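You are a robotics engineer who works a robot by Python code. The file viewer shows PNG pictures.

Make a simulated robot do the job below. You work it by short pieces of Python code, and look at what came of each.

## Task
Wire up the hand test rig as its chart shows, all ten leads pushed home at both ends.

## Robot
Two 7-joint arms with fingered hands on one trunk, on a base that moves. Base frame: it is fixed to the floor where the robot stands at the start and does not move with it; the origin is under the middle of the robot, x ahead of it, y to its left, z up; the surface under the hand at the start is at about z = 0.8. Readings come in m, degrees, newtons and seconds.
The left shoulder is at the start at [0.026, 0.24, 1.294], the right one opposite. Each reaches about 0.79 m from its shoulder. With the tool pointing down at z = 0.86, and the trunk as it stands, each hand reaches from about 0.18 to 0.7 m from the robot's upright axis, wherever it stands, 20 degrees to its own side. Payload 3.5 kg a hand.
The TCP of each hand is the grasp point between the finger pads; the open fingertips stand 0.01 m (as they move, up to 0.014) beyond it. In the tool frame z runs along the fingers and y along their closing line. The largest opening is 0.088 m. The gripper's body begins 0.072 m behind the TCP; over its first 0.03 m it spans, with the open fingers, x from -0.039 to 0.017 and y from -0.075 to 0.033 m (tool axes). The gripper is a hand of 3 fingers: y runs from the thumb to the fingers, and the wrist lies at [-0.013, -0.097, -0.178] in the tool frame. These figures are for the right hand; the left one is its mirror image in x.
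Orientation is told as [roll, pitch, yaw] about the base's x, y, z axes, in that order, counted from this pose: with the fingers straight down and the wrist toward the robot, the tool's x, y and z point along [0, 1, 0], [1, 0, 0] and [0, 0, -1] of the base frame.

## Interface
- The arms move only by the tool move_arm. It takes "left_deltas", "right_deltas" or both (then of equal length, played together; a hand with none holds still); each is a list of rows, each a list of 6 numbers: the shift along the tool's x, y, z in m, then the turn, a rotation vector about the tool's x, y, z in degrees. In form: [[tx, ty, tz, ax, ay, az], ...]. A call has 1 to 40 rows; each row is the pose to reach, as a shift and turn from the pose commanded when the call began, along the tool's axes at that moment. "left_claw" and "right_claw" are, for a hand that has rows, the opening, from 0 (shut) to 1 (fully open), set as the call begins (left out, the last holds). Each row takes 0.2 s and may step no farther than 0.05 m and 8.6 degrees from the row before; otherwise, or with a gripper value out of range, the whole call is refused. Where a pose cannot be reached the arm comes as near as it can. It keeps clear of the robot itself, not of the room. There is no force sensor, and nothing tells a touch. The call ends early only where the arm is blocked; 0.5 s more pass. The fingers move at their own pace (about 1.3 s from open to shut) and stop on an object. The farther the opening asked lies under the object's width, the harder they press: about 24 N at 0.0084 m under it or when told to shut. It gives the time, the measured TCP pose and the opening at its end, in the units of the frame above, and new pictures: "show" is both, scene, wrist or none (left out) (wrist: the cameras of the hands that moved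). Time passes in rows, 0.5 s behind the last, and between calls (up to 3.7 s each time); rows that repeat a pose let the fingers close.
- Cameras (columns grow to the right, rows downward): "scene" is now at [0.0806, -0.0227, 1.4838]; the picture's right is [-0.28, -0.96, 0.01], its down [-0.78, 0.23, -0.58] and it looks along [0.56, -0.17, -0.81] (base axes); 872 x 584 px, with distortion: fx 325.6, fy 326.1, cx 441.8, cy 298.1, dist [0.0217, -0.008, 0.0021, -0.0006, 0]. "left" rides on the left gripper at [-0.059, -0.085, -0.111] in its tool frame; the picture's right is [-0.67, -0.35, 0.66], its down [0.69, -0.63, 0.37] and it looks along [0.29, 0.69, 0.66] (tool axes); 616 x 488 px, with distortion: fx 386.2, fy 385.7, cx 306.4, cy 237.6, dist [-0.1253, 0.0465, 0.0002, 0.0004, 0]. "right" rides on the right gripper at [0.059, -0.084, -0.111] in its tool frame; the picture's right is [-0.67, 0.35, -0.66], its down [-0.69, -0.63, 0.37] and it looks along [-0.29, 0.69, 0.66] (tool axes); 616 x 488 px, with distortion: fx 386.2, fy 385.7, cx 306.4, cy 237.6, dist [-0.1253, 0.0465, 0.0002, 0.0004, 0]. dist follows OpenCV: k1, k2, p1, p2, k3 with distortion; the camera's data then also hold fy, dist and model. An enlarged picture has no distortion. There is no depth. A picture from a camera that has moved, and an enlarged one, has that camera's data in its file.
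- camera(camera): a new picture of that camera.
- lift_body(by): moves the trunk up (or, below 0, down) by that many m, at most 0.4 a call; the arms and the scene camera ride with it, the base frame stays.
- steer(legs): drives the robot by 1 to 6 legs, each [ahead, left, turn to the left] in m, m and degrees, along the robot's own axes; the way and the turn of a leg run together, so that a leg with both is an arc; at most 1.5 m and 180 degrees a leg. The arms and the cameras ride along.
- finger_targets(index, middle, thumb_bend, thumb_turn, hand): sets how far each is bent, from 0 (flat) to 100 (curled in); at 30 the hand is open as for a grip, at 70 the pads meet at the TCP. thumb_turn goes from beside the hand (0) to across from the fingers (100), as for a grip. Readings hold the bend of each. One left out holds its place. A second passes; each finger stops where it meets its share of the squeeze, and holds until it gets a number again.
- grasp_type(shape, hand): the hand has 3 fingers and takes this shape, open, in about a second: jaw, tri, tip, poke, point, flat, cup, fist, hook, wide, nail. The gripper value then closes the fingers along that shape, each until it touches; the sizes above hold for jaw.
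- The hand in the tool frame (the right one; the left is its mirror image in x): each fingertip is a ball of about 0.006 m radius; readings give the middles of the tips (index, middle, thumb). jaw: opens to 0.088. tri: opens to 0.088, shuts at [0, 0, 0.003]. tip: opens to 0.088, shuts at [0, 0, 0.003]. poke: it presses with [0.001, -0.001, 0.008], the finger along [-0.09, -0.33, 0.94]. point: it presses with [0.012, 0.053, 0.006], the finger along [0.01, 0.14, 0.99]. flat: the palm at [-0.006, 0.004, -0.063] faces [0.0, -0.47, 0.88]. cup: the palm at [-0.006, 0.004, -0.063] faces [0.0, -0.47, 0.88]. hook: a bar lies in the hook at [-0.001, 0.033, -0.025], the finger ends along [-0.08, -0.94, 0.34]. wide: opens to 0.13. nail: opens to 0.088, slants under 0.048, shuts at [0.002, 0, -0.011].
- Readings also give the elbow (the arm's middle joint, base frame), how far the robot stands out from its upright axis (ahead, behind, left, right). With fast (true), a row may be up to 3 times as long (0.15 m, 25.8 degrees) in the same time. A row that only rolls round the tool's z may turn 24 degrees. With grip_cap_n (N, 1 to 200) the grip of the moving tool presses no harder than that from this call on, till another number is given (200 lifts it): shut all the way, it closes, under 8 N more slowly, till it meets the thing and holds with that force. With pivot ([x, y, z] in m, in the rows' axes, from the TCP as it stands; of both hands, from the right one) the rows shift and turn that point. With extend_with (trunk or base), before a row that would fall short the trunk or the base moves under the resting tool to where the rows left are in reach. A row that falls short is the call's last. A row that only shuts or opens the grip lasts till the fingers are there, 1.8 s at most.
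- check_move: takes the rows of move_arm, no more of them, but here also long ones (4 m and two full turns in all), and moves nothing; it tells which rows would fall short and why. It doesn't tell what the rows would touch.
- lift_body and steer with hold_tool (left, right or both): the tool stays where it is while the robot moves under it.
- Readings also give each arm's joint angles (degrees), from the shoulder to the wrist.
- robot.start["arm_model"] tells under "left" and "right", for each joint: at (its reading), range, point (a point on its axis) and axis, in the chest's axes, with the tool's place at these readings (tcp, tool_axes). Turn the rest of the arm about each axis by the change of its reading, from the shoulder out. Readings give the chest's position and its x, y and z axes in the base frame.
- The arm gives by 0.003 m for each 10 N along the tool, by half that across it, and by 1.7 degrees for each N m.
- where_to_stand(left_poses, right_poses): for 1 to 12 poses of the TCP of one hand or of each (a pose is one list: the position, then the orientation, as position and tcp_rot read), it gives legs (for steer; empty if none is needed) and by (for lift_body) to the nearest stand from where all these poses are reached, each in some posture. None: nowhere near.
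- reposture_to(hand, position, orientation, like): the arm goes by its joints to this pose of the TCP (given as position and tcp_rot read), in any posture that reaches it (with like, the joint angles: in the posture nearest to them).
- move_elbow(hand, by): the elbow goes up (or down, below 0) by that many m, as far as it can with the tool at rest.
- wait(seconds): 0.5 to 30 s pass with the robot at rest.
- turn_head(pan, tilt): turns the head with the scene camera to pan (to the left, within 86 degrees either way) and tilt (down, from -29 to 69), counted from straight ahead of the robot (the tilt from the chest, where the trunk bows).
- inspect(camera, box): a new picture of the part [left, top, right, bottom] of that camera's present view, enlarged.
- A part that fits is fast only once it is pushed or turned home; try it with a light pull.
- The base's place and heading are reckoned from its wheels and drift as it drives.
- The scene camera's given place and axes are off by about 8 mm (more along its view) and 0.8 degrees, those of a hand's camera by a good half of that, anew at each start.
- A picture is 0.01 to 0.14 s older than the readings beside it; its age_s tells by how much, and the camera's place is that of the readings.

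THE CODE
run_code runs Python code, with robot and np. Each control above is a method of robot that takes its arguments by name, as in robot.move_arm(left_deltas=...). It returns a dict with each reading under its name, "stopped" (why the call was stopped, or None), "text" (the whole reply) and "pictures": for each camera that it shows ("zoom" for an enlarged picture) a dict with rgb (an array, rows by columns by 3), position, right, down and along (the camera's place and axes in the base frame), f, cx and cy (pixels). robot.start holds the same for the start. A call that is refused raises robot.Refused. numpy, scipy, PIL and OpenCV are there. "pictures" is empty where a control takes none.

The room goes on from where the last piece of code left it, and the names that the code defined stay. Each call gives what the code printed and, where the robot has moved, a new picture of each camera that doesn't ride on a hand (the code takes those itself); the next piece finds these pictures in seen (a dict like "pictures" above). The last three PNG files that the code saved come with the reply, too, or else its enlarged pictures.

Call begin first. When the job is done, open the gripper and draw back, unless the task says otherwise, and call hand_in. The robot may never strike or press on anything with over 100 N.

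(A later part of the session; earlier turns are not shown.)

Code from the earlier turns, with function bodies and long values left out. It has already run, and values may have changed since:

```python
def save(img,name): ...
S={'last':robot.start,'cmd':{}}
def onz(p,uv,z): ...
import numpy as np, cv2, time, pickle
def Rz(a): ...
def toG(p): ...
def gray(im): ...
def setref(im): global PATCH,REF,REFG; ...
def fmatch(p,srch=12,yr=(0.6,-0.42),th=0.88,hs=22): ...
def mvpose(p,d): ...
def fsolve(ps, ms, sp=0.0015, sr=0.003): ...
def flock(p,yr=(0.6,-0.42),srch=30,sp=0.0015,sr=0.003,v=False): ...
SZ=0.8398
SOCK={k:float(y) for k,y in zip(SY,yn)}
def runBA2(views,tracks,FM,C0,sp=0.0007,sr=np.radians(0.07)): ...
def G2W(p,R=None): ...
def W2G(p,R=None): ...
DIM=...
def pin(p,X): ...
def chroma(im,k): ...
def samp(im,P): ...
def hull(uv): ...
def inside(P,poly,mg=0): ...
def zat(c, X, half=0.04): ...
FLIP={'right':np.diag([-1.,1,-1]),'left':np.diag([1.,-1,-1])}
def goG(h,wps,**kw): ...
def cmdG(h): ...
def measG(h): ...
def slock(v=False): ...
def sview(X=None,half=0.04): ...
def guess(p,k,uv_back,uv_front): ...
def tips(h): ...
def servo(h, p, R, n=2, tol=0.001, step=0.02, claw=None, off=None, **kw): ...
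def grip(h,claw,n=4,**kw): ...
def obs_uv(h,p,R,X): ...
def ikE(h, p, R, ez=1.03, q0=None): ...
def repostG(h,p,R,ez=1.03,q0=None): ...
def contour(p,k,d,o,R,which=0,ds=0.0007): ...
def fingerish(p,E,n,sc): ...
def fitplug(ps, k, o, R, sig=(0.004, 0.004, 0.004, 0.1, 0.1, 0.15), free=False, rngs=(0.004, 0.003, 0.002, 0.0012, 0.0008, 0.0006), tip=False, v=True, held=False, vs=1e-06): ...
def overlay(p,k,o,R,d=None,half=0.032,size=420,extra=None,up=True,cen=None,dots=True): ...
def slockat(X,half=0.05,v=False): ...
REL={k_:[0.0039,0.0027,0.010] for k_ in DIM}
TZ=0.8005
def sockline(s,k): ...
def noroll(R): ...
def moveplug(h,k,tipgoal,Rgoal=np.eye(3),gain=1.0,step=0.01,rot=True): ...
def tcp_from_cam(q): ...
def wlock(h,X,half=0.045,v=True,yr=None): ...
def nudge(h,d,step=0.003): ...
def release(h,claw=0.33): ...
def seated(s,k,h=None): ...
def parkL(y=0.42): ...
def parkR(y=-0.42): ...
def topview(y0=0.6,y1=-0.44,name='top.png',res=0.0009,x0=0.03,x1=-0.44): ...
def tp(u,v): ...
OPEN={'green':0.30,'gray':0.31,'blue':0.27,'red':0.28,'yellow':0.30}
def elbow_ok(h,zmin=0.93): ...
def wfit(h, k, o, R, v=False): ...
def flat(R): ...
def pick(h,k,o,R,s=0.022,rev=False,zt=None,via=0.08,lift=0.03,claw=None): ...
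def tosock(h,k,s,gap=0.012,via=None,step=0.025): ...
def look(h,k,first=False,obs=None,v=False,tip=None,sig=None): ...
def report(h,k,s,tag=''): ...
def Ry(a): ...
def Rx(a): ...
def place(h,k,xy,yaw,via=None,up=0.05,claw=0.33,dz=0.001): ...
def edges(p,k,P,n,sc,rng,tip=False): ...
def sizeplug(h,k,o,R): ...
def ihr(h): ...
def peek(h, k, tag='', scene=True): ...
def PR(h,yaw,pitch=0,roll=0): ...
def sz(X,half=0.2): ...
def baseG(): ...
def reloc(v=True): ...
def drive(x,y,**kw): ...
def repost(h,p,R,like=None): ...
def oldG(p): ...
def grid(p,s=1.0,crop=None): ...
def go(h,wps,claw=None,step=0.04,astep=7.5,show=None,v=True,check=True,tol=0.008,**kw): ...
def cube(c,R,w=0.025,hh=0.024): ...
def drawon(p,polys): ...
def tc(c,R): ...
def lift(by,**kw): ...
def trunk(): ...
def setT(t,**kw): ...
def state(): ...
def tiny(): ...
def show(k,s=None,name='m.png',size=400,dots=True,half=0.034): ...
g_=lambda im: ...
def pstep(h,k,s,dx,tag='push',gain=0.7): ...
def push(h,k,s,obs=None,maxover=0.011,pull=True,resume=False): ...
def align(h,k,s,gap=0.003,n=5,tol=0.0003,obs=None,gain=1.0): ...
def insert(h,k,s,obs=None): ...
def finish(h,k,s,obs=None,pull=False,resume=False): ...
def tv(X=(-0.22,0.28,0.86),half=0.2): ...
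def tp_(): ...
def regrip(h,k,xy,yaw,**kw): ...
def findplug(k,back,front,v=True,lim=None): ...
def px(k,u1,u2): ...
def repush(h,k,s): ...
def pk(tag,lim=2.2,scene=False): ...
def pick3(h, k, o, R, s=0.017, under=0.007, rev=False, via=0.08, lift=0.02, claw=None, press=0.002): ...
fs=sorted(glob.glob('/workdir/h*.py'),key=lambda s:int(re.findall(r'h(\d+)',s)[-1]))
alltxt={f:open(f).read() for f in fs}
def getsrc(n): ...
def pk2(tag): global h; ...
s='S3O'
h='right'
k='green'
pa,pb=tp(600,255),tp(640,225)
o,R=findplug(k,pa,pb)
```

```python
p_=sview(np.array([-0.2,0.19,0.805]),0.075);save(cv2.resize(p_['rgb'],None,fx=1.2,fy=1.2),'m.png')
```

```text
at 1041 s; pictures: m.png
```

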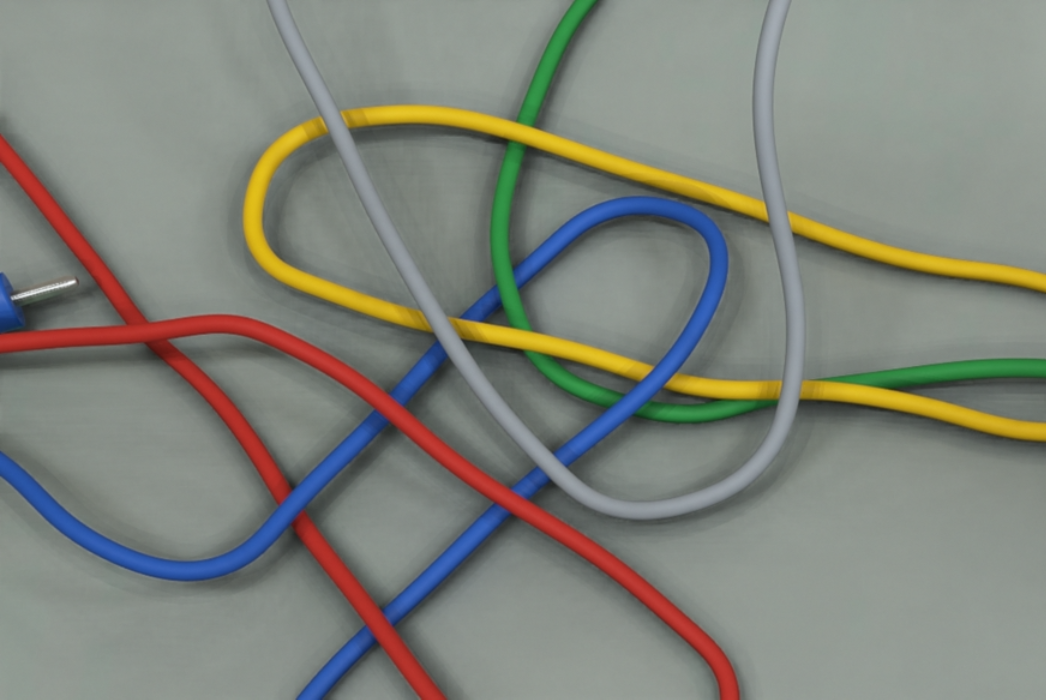

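```python
goG(h,[(np.array([-0.262,-0.19,0.85]),PR(h,-90,5),0.012)],v=False);pk('m');state()
_=topview(0.45,-0.2,res=0.0007)
```

```text
m t1044 z0.85 | x -19.9 y 0.5 z 4.0 [ 5.5 -6.3] [71] [  5  13   2  -9  10   2   0 -12   2]
trunk -0.235 base [-0.692  0.094 -0.62 ] l [-0.2    0.421  1.027] ez 1.09 J [61, 94, -18, 101, 153, -97, -10] r [-0.259 -0.189  0.848] ez 1.01 J [34, 85, -17, 144, 82, -98, 95]
at 1044 s; pictures: scene, top.png
```

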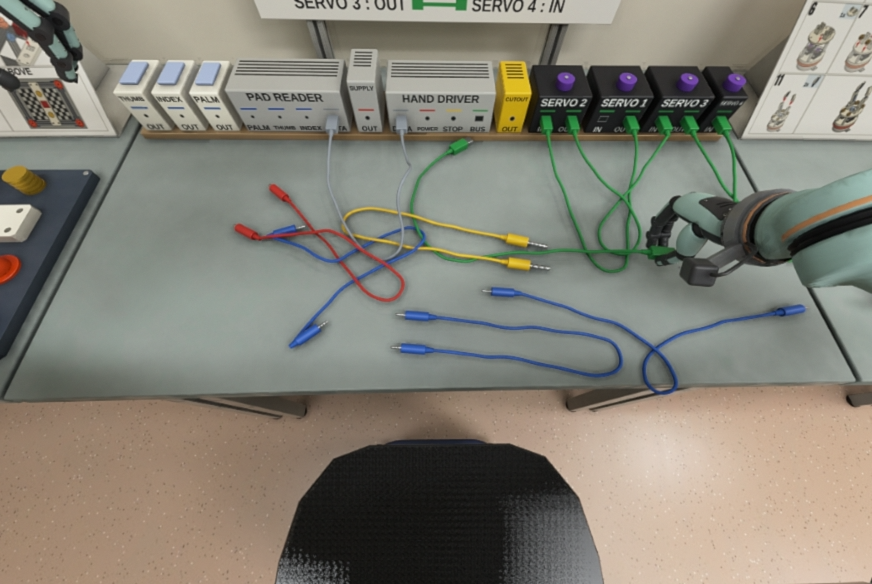

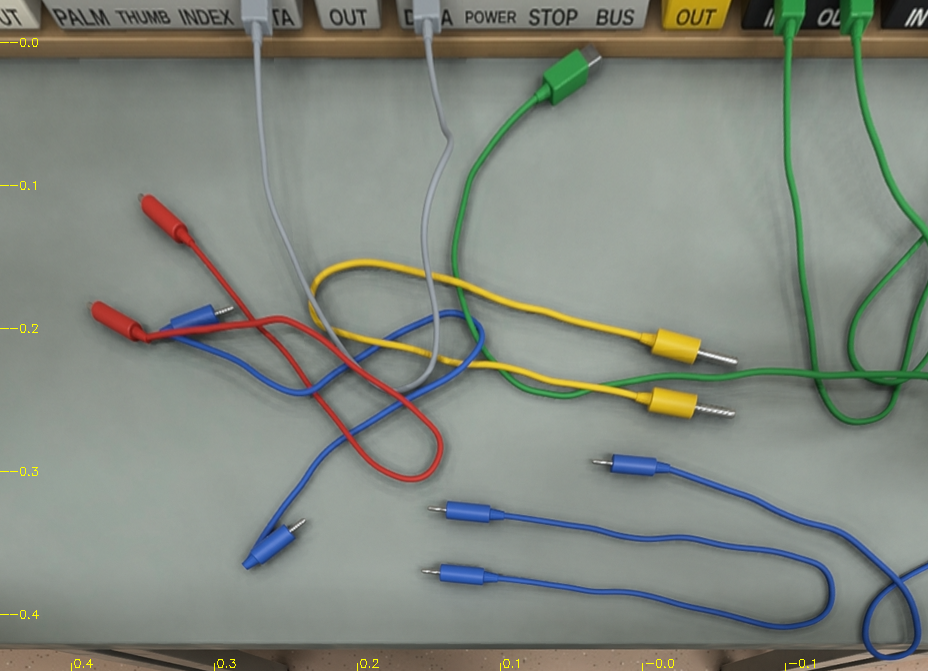

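```python
s='S1I'
goG(h,[(np.array([-0.22,-0.165,0.89]),PR(h,-65,5),0.015),(np.array([-0.14,-0.16,0.89]),PR(h,-25,5),0.015)],v=False);pk('m')
drive(-0.665,-0.125,hold_tool='right');setT(-0.25,hold_tool='right');reloc(False)
goG(h,[(np.array([-0.09,-0.18,0.875]),PR(h,-5,5),0.012)],v=False);pk('m2')
tosock(h,k,s,step=0.012);look(h,k,first=True);report(h,k,s);show(k,s,size=300);state()
```

```text
m t1048 z0.89 | x -19.9 y 0.8 z 4.3 [ 4.7 -8.5] [77] [  5  13   2  -9  10   2   1 -13   3]
base [-0.662 -0.116 -0.82 ]
m2 t1057 z0.87 | x -20.1 y 1.1 z 4.4 [ 2.9 -8.4] [77] [  5  13   2  -9   9   3   0 -11   3]
 | tip -12.1 -3.5 0.5 | gap 24.07 | rpy -3.6 -1.9 -3.6 | ih -19.5 -3.6 3.3 | n 78 138 lk 56 med 0.19
trunk -0.250 base [-0.665 -0.113 -0.81 ] l [-0.171  0.209  1.012] ez 1.08 J [60, 97, -14, 102, 155, -97, -10] r [-0.042 -0.183  0.842] ez 1.01 J [96, 44, -66, 68, 139, -84, -37]
at 1060 s; pictures: scene, m.png
```

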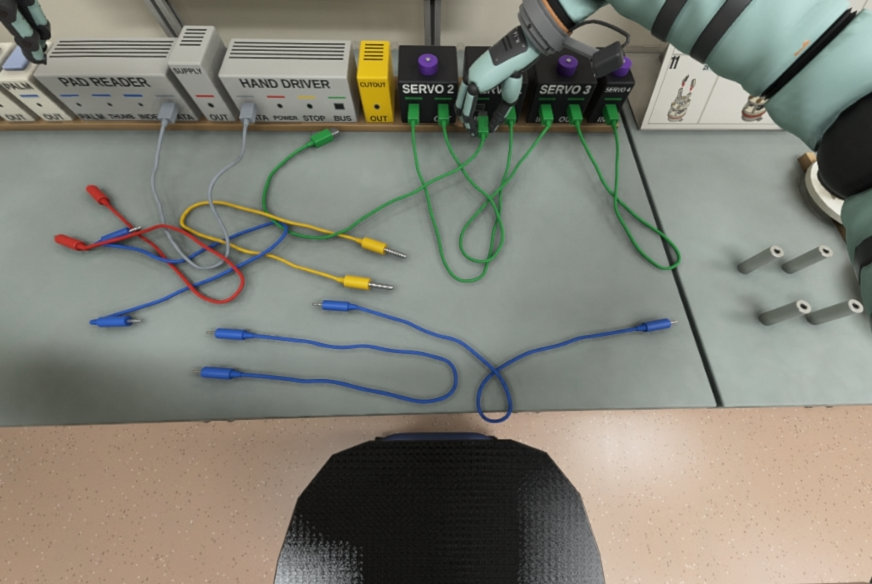

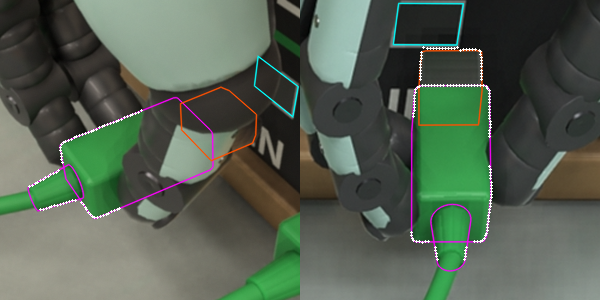

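```python
finish(h,k,s)
```

```text
al0 | tip -6.2 0.3 -0.2 | gap 18.18 | rpy 0.5 -0.4 0.3 | ih -19.5 -3.6 3.1 | n 78 137 lk 55 med 0.17
al1 | tip -2.6 0.1 0.2 | gap 14.61 | rpy 0.0 -0.7 0.7 | ih -19.6 -3.4 3.0 | n 78 140 lk 47 med 0.22
start g10.3 ov1.3 ih19.3 p-1 y1 | tight g10.2 ov1.2 ih19.4 p-1 y1 |  g9.4 ov2.6 ih19.2 p-0 y1 |  g7.1 ov2.5 ih19.3 p-0 y1 |  g5.3 ov4.7 ih18.1 p-1 y-1 |  g4.6 ov6.3 ih17.3 p0 y-1 |  g1.8 ov5.7 ih17.4 p-1 y-0 |  g0.4 ov6.5 ih17.1 p-1 y0 | home? g0.1 ov8.0 ih15.9 p-0 y-0 | home? g0.2 ov9.9 ih15.0 p-0 y0
HOME | tip 11.8 0.1 0.5 | gap 0.19 | rpy 0.3 -0.1 0.0 | ih -15.0 -2.4 2.9 | n 86 97 lk 26 med 0.15
OK [ 5.9 13.2  3.6 -9.2 10.3  3.3  1.6 -9.3  1.9]
seated S1I gap -0.31 dy dz [-0.04  0.09] rpy [ 1.  -0.4  0.1] [144]
at 1075 s; pictures: scene, m.png
```

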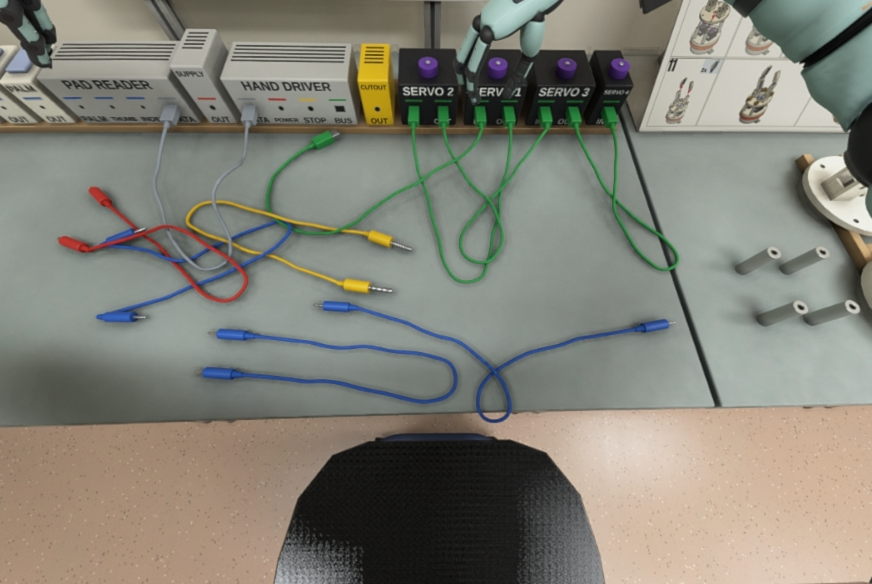

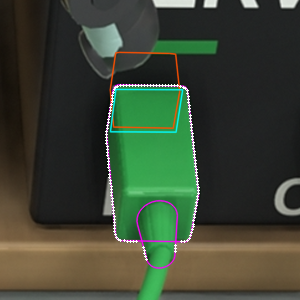

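```python
goG(h,[(np.array([-0.13,-0.2,0.97]),PR(h,0,5))],v=False)
pa=onz(sview(),(312,146),0.806);pb=onz(sview(),(330,136),0.806)
drive(-0.665,0.07);reloc(False);state()
o,R=findplug(k,pa,pb);show(k,size=400)
```

```text
base [-0.667  0.071 -1.11 ]
trunk -0.250 base [-0.666  0.069 -1.25 ] l [-0.171  0.391  1.013] ez 1.08 J [60, 97, -14, 102, 154, -97, -10] r [-0.13  -0.017  0.967] ez 1.07 J [100, 62, -57, 99, 137, -83, -8]
find green [-0.0162  0.0428  0.8061] yaw -53 pitch -0.9  {0: 363, 90: 317} [155] med 0.27
at 1078 s; pictures: scene, m.png
```

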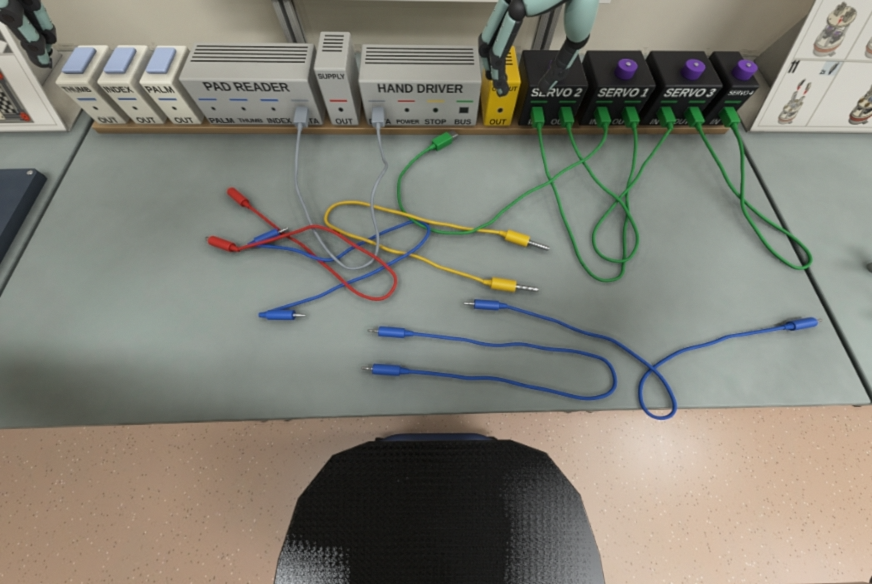

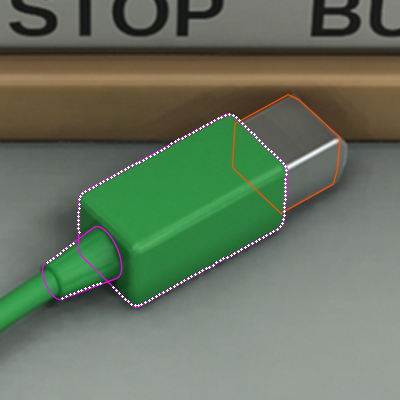

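```python
c=o-R[:,0]*0.016+R[:,1]*0.002;Rt=PR(h,0,8);g=np.r_[c[:2],TZ+0.0114+0.009]
goG(h,[(g+[-0.03,0,0.08],Rt),(g+[0,0,0.02],Rt,0.015)],claw=0.0,v=False);grip(h,0.0,n=4);elbow_ok(h)
pt,_=wlock(h,np.array([-0.01,0.05,0.83]),v=False)['tcp'];print(np.round((g+[0,0,0.02]-pt)*1000,1));nudge(h,g+[0,0,0.005]-pt,0.006)
pt,_=wlock(h,np.array([-0.01,0.05,0.83]),v=False)['tcp'];print(np.round((g+[0,0,0.005]-pt)*1000,1));nudge(h,g+[0,0,-0.003]-pt,0.004)
print(np.round(tips(h)*1000,1).ravel())
nudge(h,[-0.025,0,0],0.006);p1=zat(h,measG(h)[0],0.05)
nudge(h,[-0.035,-0.005,0],0.006);p2=zat(h,measG(h)[0],0.05)
nudge(h,[0,0,0.06],0.015)
save(np.hstack([p1['rgb'],p2['rgb']])[::2,::2],'m.png')
```

```text
[-0.7  0.4  1.4]
[ 0.7  0.7 -0.3]
[  5.5  -2.7   1.7 -10.    0.7   3.   -0.8   6.4  -1.1]
at 1102 s; pictures: scene, m.png
```

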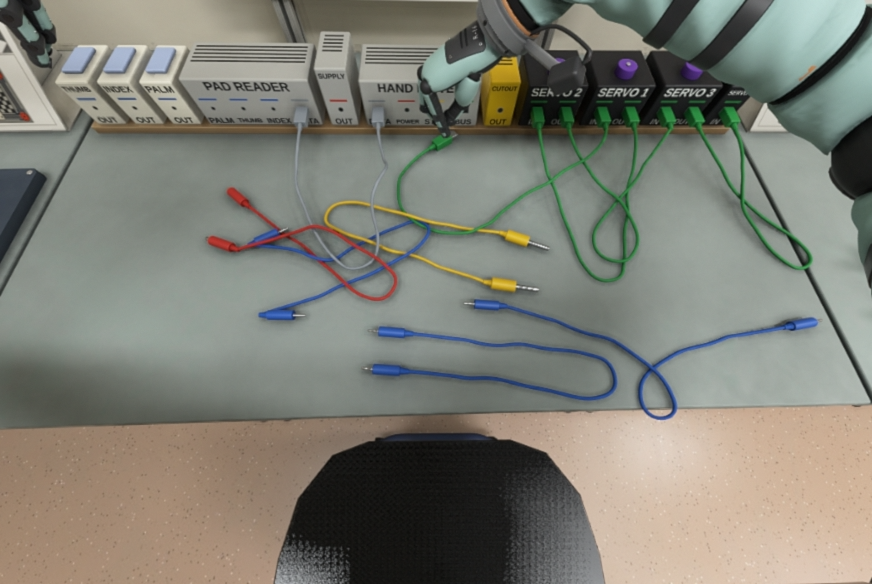

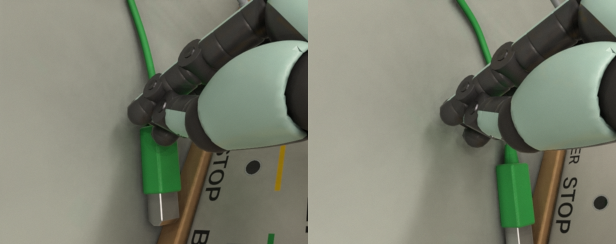

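```python
Rt=PR(h,-12,6);g=np.r_[(o-R[:,0]*0.022)[:2],TZ+0.0092]
goG(h,[(g+[-0.015,0,0.06],Rt)],claw=0.42,v=False);grip(h,0.42,n=2)
goG(h,[(g+[0,0,0.02],Rt,0.015)],v=False)
pt,_=wlock(h,np.array([-0.01,0.05,0.83]),v=False)['tcp'];print(np.round((g+[0,0,0.02]-pt)*1000,1));nudge(h,g-pt,0.005)
grip(h,0.16,n=6);print(np.round(tips(h)*1000,1).ravel());p1=zat(h,measG(h)[0],0.05)
nudge(h,[-0.045,0,0.001],0.006);p2=zat(h,measG(h)[0],0.05)
grip(h,0.36,n=3);nudge(h,[0,0,0.07],0.015)
save(np.hstack([p1['rgb'],p2['rgb']])[::2,::2],'m.png')
```

```text
[-2.7  0.5 -0. ]
[  5.3  13.3   4.1  -8.8  12.    3.2   3.3 -11.7   2.8]
at 1116 s; pictures: scene, m.png
```

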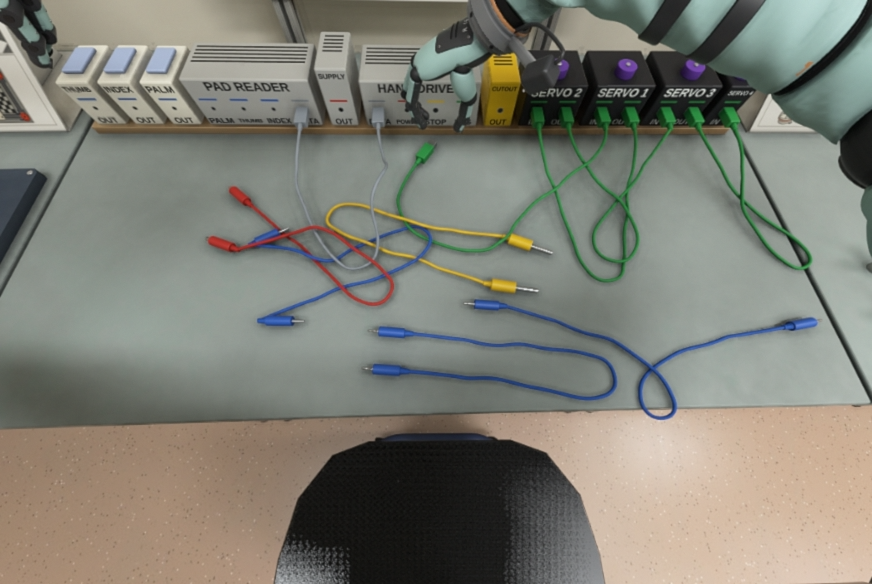

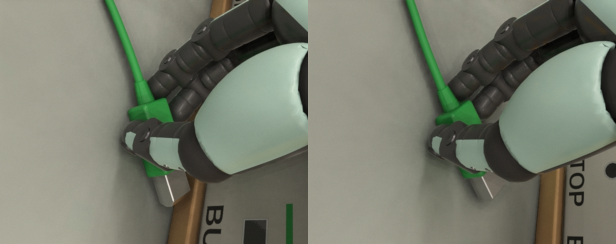

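```python
s='D_BUS'
goG(h,[(np.array([-0.08,0.0,0.92]),PR(h,-20,5))],v=False)
o,R=px(k,(421,160),(430,147))
assert not S['roll']
pick(h,k,o,R,s=0.0195,lift=0.03);pk('up')
goG(h,[(np.array([-0.075,0.04,0.845]),PR(h,-10,5),0.012)],v=False)
tosock(h,k,s,step=0.012);look(h,k,first=True);report(h,k,s);show(k,s,size=300);state()
```

```text
find green [-0.0358  0.0737  0.8062] yaw -31 pitch -1.3  {0: 510, 90: 131} [143] med 0.13
pick n 103 wrist-scene [-0.2  0.2  0.2] move [ -1.7  -1.4 -16.2]
pick n 102 wrist-scene [0.4 0.4 0.7] move [ 1.6  1.3 -6.2]
grip z 0.8098 w 0.0121 0.0109 [[4.6, 10.5, 4.2], [-8.0, 10.6, 2.9], [0.7, -13.3, 2.2]]
up t1124 z0.84 | x -19.3 y -0.9 z 3.9 [3.1 0.9] [81] [  5  10   4  -8  11   3   1 -13   2]
 | tip -13.0 -0.2 0.5 | gap 24.96 | rpy -0.9 -1.3 -0.4 | ih -18.9 -1.5 4.2 | n 81 108 lk 26 med 0.15
trunk -0.250 base [-0.666  0.069 -1.25 ] l [-0.171  0.391  1.012] ez 1.08 J [60, 97, -14, 102, 154, -97, -10] r [-0.043  0.025  0.842] ez 1.00 J [93, 43, -61, 73, 129, -78, -26]
at 1129 s; pictures: scene, m.png
```

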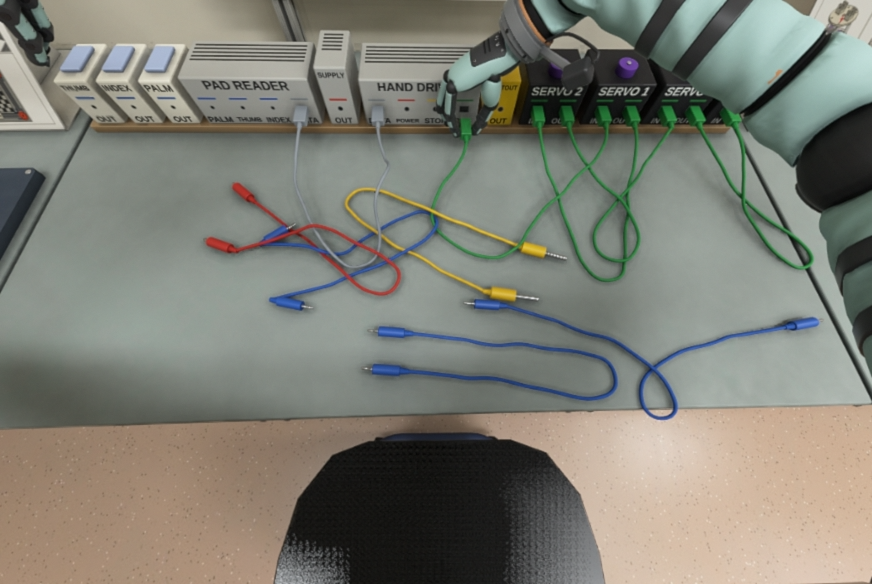

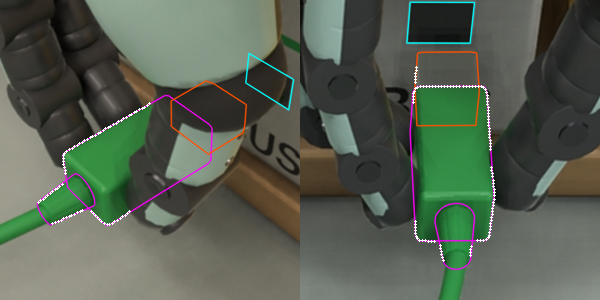

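```python
finish(h,k,s)
```

```text
al- | tip -7.7 0.2 0.9 | gap 19.68 | rpy -0.1 -1.1 0.5 | ih -19.0 -1.3 4.1 | n 81 131 lk 21 med 0.25
al0 | tip -3.6 -0.5 -0.1 | gap 15.60 | rpy -0.0 -1.7 0.2 | ih -19.0 -1.4 3.9 | n 83 140 lk 21 med 0.21
start g9.7 ov0.7 ih17.6 p-2 y-0 | tight g9.6 ov0.6 ih17.5 p-2 y-0 |  g7.6 ov0.8 ih17.5 p-2 y1 |  g4.5 ov2.3 ih15.3 p-1 y-2 |  g4.5 ov4.5 ih13.4 p-0 y1 |  g4.5 ov6.6 ih12.0 p0 y1 |  g4.4 ov8.8 ih10.2 p0 y0
TOO HARD | tip 7.6 0.1 0.3 | gap 4.43 | rpy -0.6 0.1 0.4 | ih -10.2 -1.8 3.9 | n 97 98 lk 26 med 0.15
FAILED [  4.5   8.1   4.3  -8.7  10.8   4.1  -0.2 -11.8   2.9]
at 1140 s; pictures: scene, m.png
```

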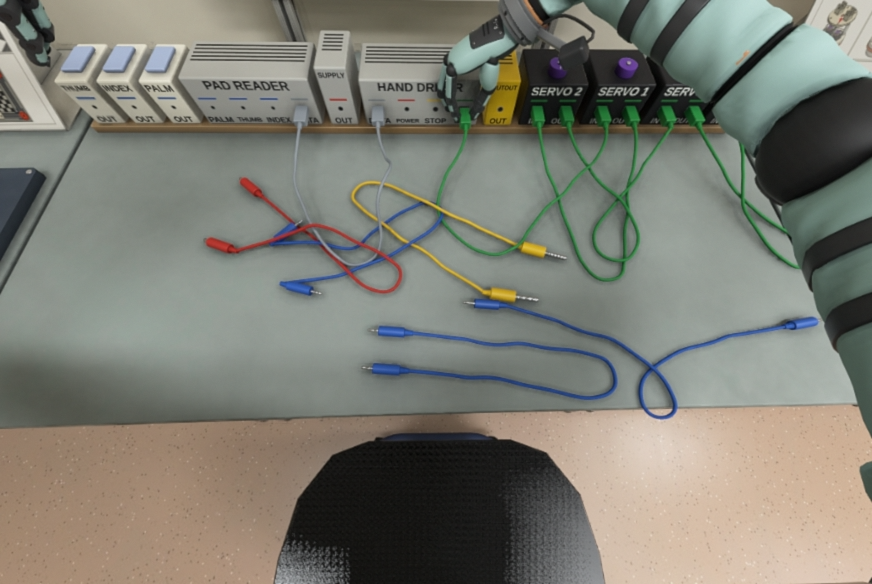

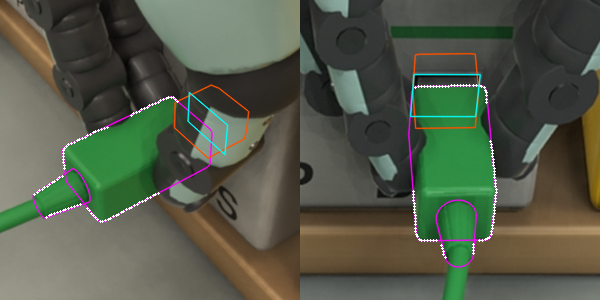

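```python
def regrab(h,k,s,sg=0.022,under=0.010,dz=0.002):
    # plug part way in: slide the fingers back along it and grip harder
    o,R=S['plug'];grip(h,(DIM[k][1]+0.005)/0.089,n=3);X=np.array([o[0],SOCK[s],SZ]);g=X+[-sg,0,dz]
    for i in range(2):
        pt,Rtm=wlock(h,X,v=False)['tcp']
        if np.linalg.norm(g-pt)>0.0008: nudge(h,g-pt,0.005)
    pt,Rtm=wlock(h,X,v=False)['tcp'];S['ih']=(Rtm.T@(X-pt),Rtm.T)
    grip(h,max(0,(DIM[k][1]-under)/0.089),n=6);look(h,k,tip=());report(h,k,s,'regrab');S['p0']=(S['plug'][0][0],cmdG(h)[0][0])
regrab(h,k,s);finish(h,k,s,resume=True)
```

```text
regrab | tip 7.3 -0.2 0.5 | gap 4.67 | rpy -1.3 0.5 -0.9 | ih -22.1 -0.0 2.6 | n 71 101 lk 21 med 0.14
 g4.7 ov2.2 ih21.4 p-0 y-2 |  g4.5 ov4.3 ih20.3 p-0 y-2 |  g1.9 ov3.8 ih19.9 p0 y-2 |  g0.3 ov4.4 ih19.8 p0 y-1 | home? g0.2 ov6.1 ih19.2 p0 y-0
HOME | tip 11.8 -0.3 0.4 | gap 0.17 | rpy -0.7 0.2 -0.2 | ih -19.2 0.0 2.2 | n 77 100 lk 30 med 0.15
OK [  6.2  11.1   2.6  -9.   10.7   2.6   1.7 -10.3   1.2]
seated D_BUS gap -0.20 dy dz [-0.25  0.05] rpy [-0.  -0.   0.1] [145]
at 1153 s; pictures: scene, m.png
```

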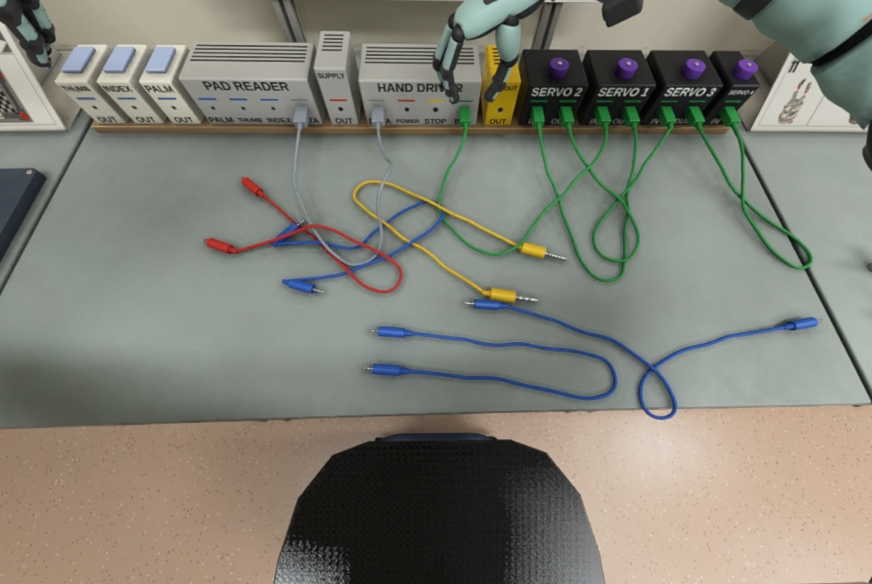

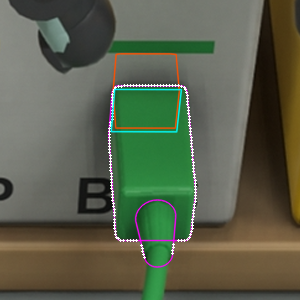

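```python
goG(h,[(np.array([-0.13,-0.05,0.97]),PR(h,0,5)),(np.array([-0.15,-0.2,0.99]),PR(h,-20,5))],v=False)
_=topview(0.42,-0.14,res=0.00055,x0=0.0,x1=-0.40)
```

```text
at 1155 s; pictures: scene, top.png
```

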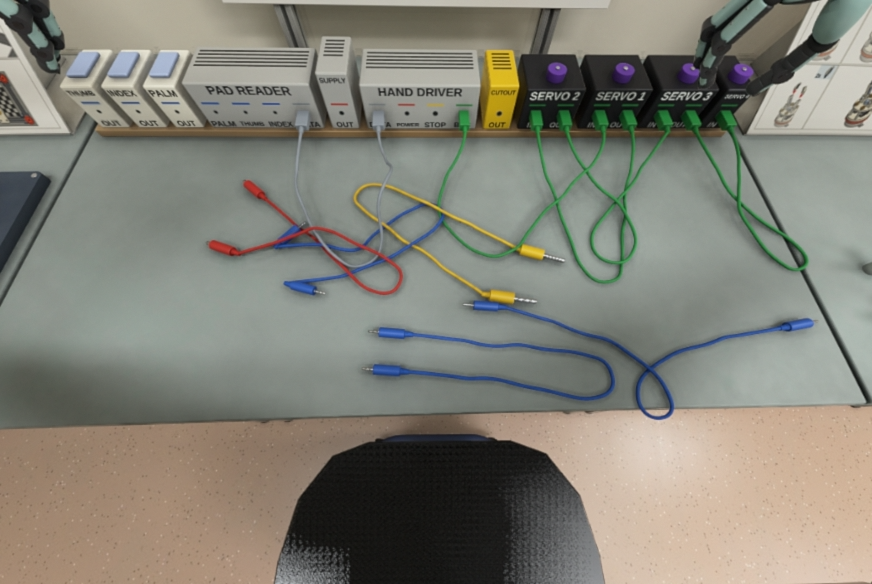

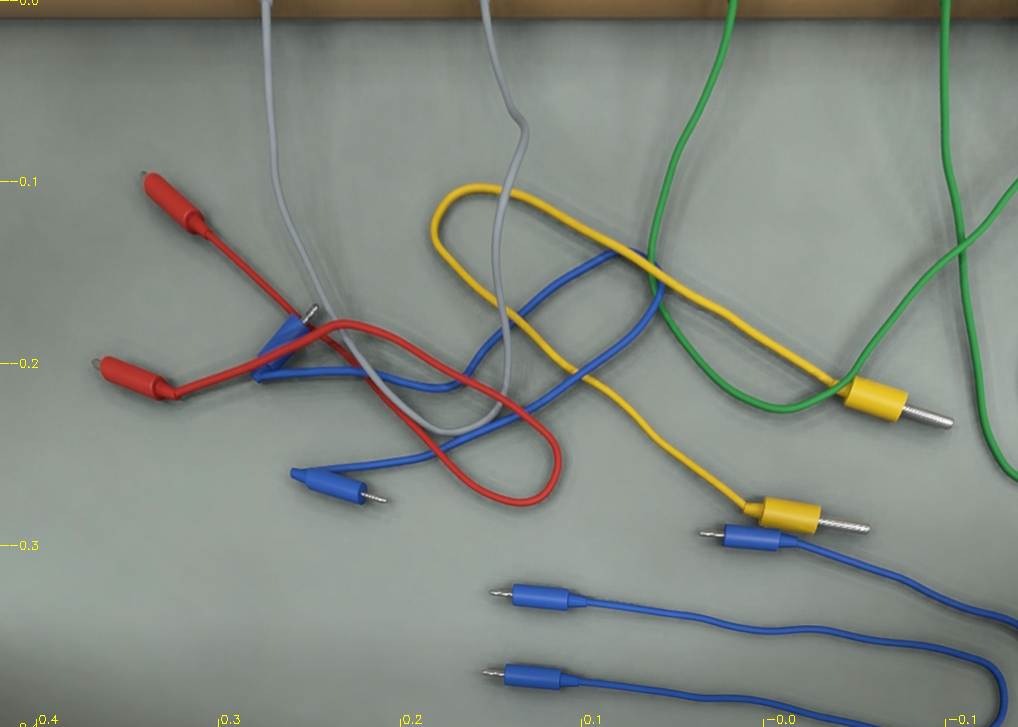

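```python
p1=sview(np.array([-0.21,0.21,0.805]),0.06);p2=sview(np.array([-0.17,0.09,0.805]),0.06);save(np.vstack([p1['rgb'],p2['rgb']]),'m.png')
print([f_ for f_ in fs if 'nail' in alltxt[f_]])
```

```text
[]
at 1155 s; pictures: m.png
```

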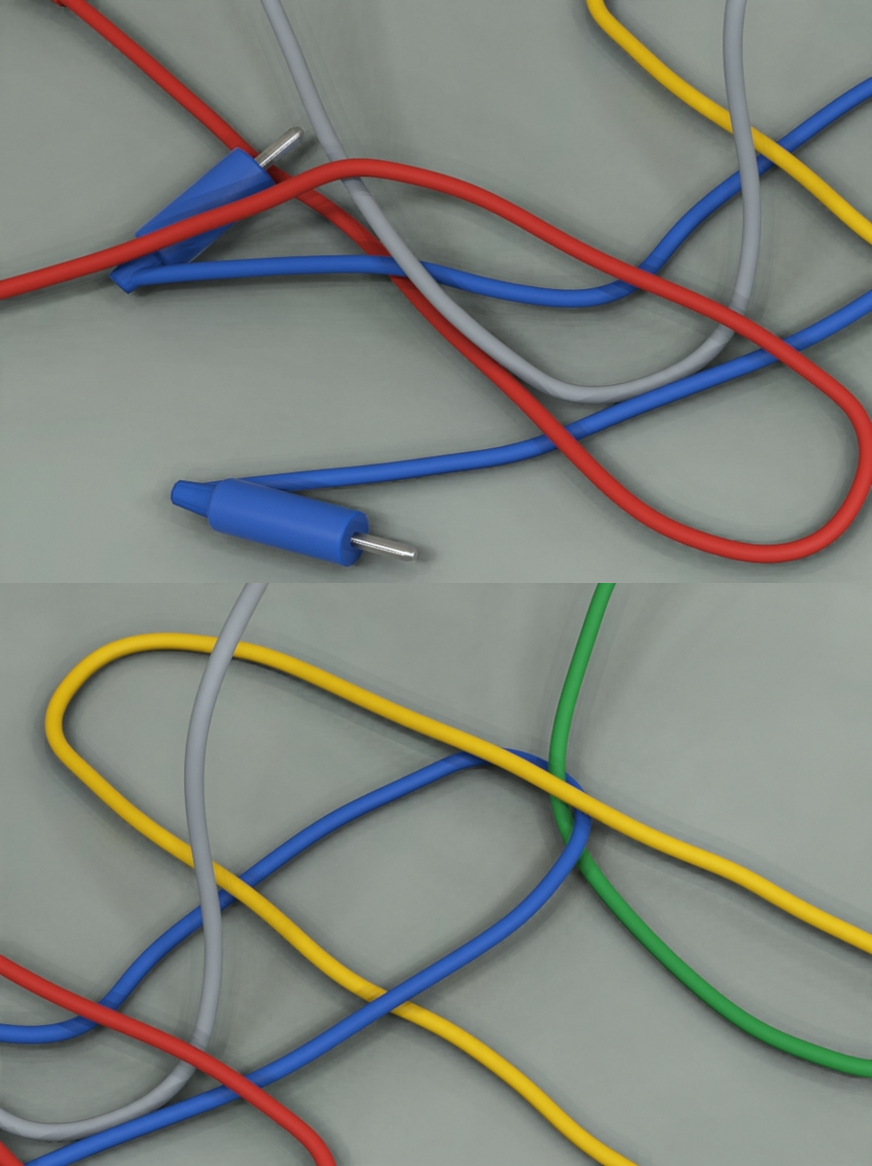

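```python
h='left';k='red'
pa,pb=tp(158,388),tp(103,367);pf=(tp(198,222),tp(149,180))
setT(-0.18);drive(-0.69,0.28);reloc(False)
o,R=findplug(k,pa,pb,lim=0.8)
Rt=flat(R)@FLIP[h];g=o-R[:,0]*0.019
goG(h,[(g+[0,0,0.075],Rt)],claw=OPEN[k],v=False);elbow_ok(h)
o,R,d=sizeplug(h,k,o,R);print(np.round(np.array(d)*1000,2),S['fitq']);state()
```

```text
base [-0.69  0.29 -0.75]
find red [-0.2033  0.3587  0.8068] yaw 69 pitch 0.1  {0: 605} [131] med 0.06
wlock left 62 [-1.6 -0.9  0.8  1.9  1.4  1.8] res 0.03 tcp shift [-1.8 -0.5  0.7]
fit red n [152, 170] o [-0.2046  0.3583  0.8081] rpy [ 0.  -0.1 68.8] sd [0.53 0.51 0.71] med 0.13 dims [30.34 12.59 12.59  8.58  5.3   5.3   3.8   2.64 10.  ] voff [-0.2 -0.3 -0.1 -0.3]
[30.34 12.59 12.59  8.58  5.3   5.3   3.8   2.64 10.  ] {'n': [152, 170], 'sd': array([0.0005, 0.0005, 0.0007]), 'med': np.float64(0.1294915599209346)}
trunk -0.179 base [-0.688  0.286 -0.848] l [-0.208  0.34   0.878] ez 1.02 J [69, 48, -58, 123, 73, -99, 94] r [-0.173  0.015  1.061] ez 1.14 J [75, 80, -38, 98, 141, -92, -7]
at 1162 s; pictures: scene, m.png
```

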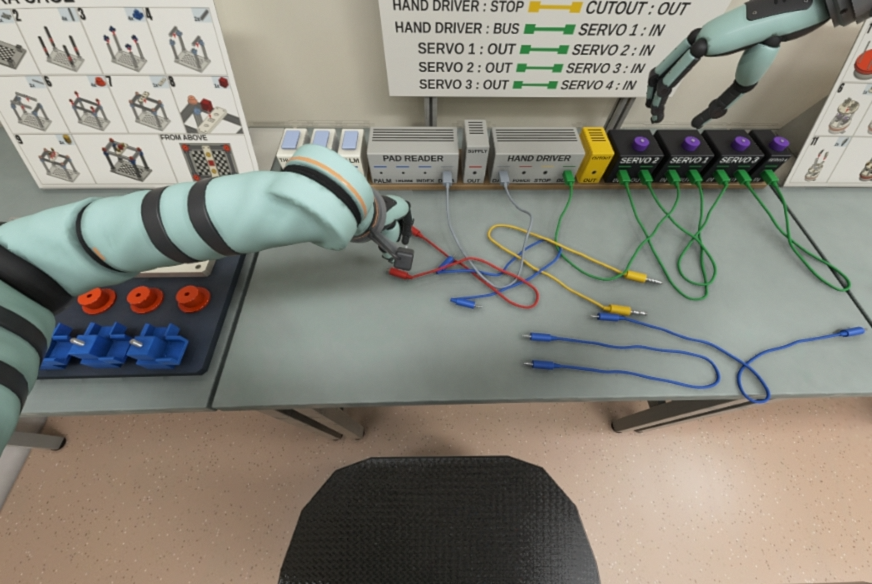

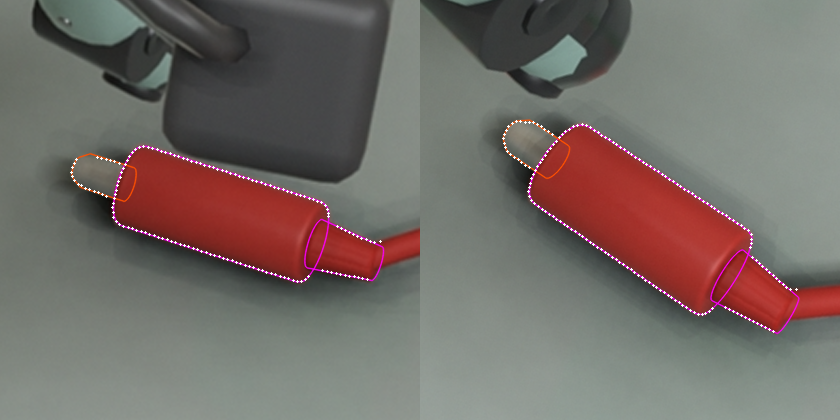

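```python
DIM['red']=[0.0303,0.0126,0.0126,0.009,0.0054,0.0054];REL['red']=[0.0038,0.0026,0.010]
o[2]=TZ+0.0063
pick(h,k,o,R,s=0.019,tilt=0,under=0.007,press=0.003,lift=0.02);pk('up')
setT(-0.10,hold_tool='left')
goG(h,[(np.array([-0.27,0.40,0.86]),PR(h,72),0.02),(np.array([-0.34,0.52,0.84]),PR(h,72),0.02)],v=False);pk('m');state()
_=topview(0.6,0.0,res=0.0007)
```

```text
pick n 98 wrist-scene [1.1 0.7 0.4] move [  1.9   0.1 -12.3]
pick n 98 wrist-scene [ 1.  -0.2  0.3] move [ 0.1 -0.3 -6.8]
grip z 0.8089 w 0.0092 0.0098 [[-4.5, 9.7, 2.1], [9.8, 11.3, 2.4], [-0.6, -10.1, 3.2]]
up t1169 z0.83 | x 20.6 y -1.0 z 0.9 [2.2 0.6] [63] [ -4  10   2  10  11   2  -1 -10   3]
m t1174 z0.84 | x 20.2 y -0.5 z 1.7 [0.4 2.9] [64] [-5 11  2  8 11  4 -1 -9  2]
trunk -0.100 base [-0.688  0.286 -0.848] l [-0.339  0.519  0.841] ez 1.12 J [29, 79, -61, 137, 35, -62, 86] r [-0.173  0.016  1.139] ez 1.21 J [71, 72, -38, 90, 138, -96, -8]
at 1174 s; pictures: scene, top.png
```

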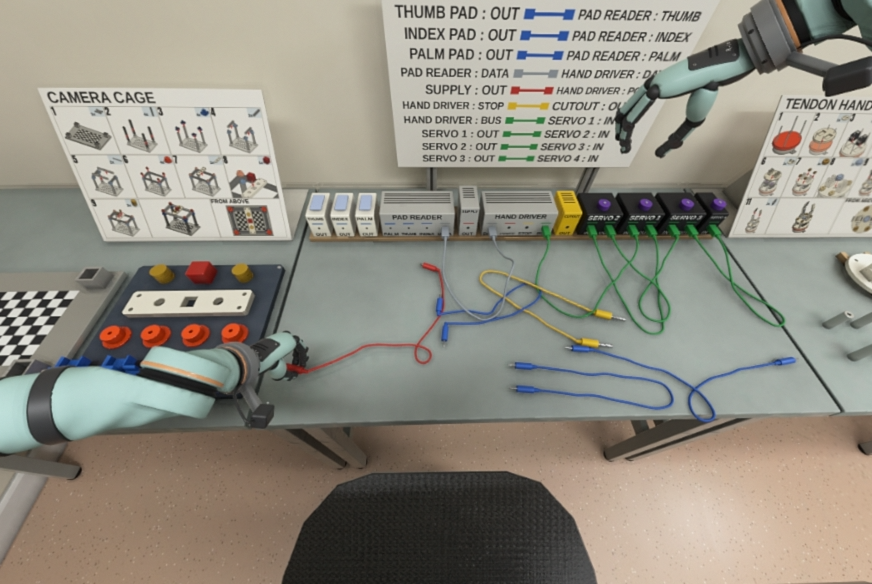

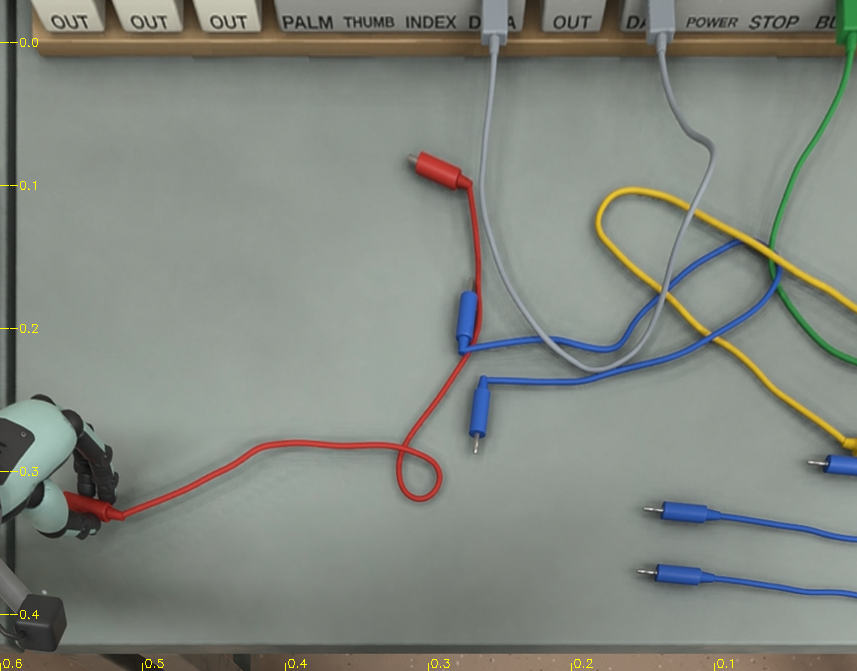

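```python
def putdown(h,xy=None,claw=0.30,up=0.08):
    pc,Rc=cmdG(h);xy=pc[:2] if xy is None else xy
    goG(h,[(np.r_[xy,TZ+0.022],Rc,0.015),(np.r_[xy,TZ+0.0100],Rc,0.006)],v=False);grip(h,claw,n=3)
    goG(h,[(np.r_[xy,TZ+0.03],Rc,0.01),(np.r_[xy,TZ+up],Rc,0.02)],v=False)
pa,pb=tp(455,178),tp(418,163)
putdown(h,[-0.335,0.52],up=0.12)
goG(h,[(np.array([-0.2,0.42,0.97]),PR(h,60))],v=False);setT(-0.19,hold_tool='left')
o,R=findplug(k,pa,pb)
pick(h,k,o,R,s=0.019,tilt=0,under=0.007,press=0.003,lift=0.012);pk('up')
goG(h,[(np.array([-0.11,0.40,0.822]),PR(h,62),0.02),(np.array([-0.13,0.52,0.825]),PR(h,60),0.02)],v=False);pk('m');state()
_=topview(0.6,0.0,res=0.0007)
```

```text
find red [-0.0837  0.307   0.8068] yaw 66 pitch 1.0  {0: 349} [134] med 0.23
pick n 88 wrist-scene [1.1 1.3 0.5] move [  1.7   2.  -12.7]
pick n 91 wrist-scene [-0.1  0.1  0.3] move [-1.5 -0.1 -7.6]
grip z 0.8090 w 0.0082 0.0077 [[-5.1, 8.6, 4.9], [9.8, 8.9, 3.3], [-0.2, -12.1, 2.4]]
up t1193 z0.82 | x 18.6 y -2.9 z 1.7 [ 1.4 -0.6] [70] [ -5   9   5  10   9   3   0 -12   2]
m t1199 z0.83 | x 18.4 y -2.8 z 1.6 [-0.4 -0.2] [75] [ -4   9   4   9   9   2   1 -12   2]
trunk -0.190 base [-0.688  0.286 -0.848] l [-0.129  0.521  0.825] ez 0.99 J [46, 64, -35, 105, 81, -69, 35] r [-0.173  0.016  1.05 ] ez 1.12 J [72, 79, -32, 98, 140, -95, -5]
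at 1199 s; pictures: scene, top.png
```

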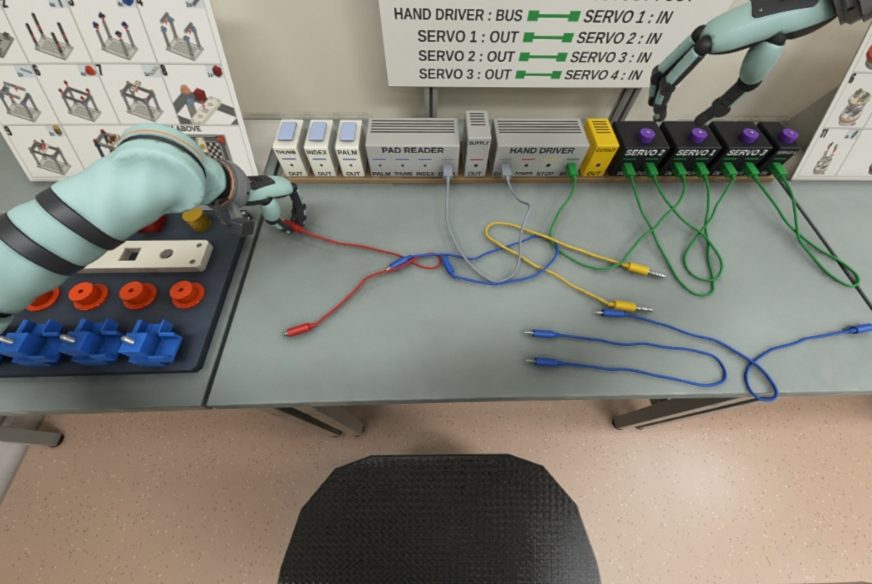

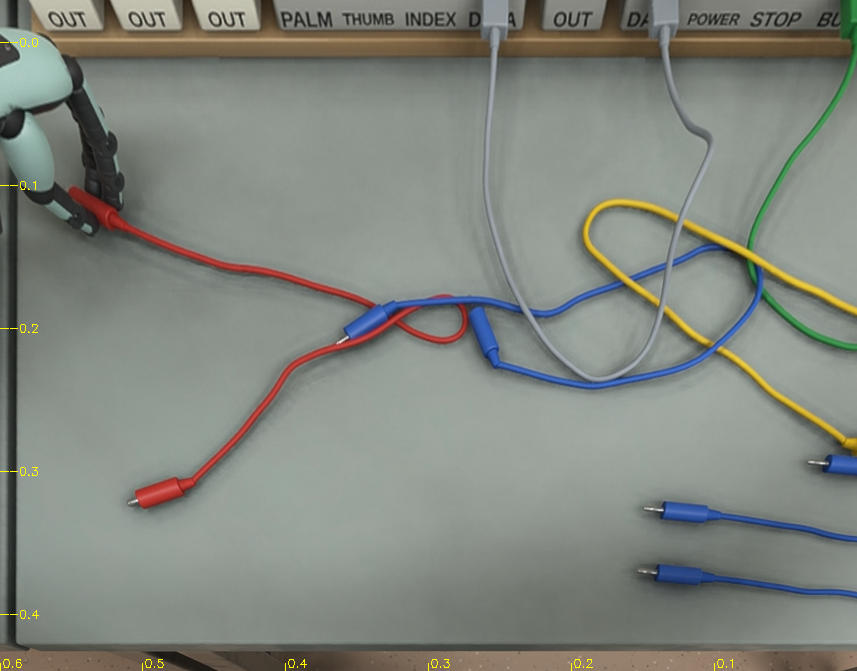

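```python
goG(h,[(np.array([-0.20,0.52,0.92]),PR(h,60,15),0.025)],v=False);lift(0.09);pk('a')
goG(h,[(np.array([-0.31,0.49,1.05]),PR(h,65,25),0.025)],v=False);pk('b');state();tiny()
```

```text
a t1204 z1.01 | x 18.6 y -2.7 z 2.1 [-2.7 -0.4] [76] [ -4   9   4   9   9   2   0 -12   2]
Traceback (most recent call last):
  File "code154", line 2, in <module>
    goG(h,[(np.array([-0.31,0.49,1.05]),PR(h,65,25),0.025)],v=False);pk('b');state();tiny()
    ~~~^^^^^^^^^^^^^^^^^^^^^^^^^^^^^^^^^^^^^^^^^^^^^^^^^^^^^^^^^^^^^
Short: CHECK: left hand would fall short: row 4, 5 (row 4: joint 4 at its end (1 is at the shoulder); short by 0.008 m and 1.0 degrees; another posture of the arm reaches the last pose; with extend_with the robot looks for a place from which the rows are in reach)
at 1206 s; pictures: scene, 4797_zoom.png
```

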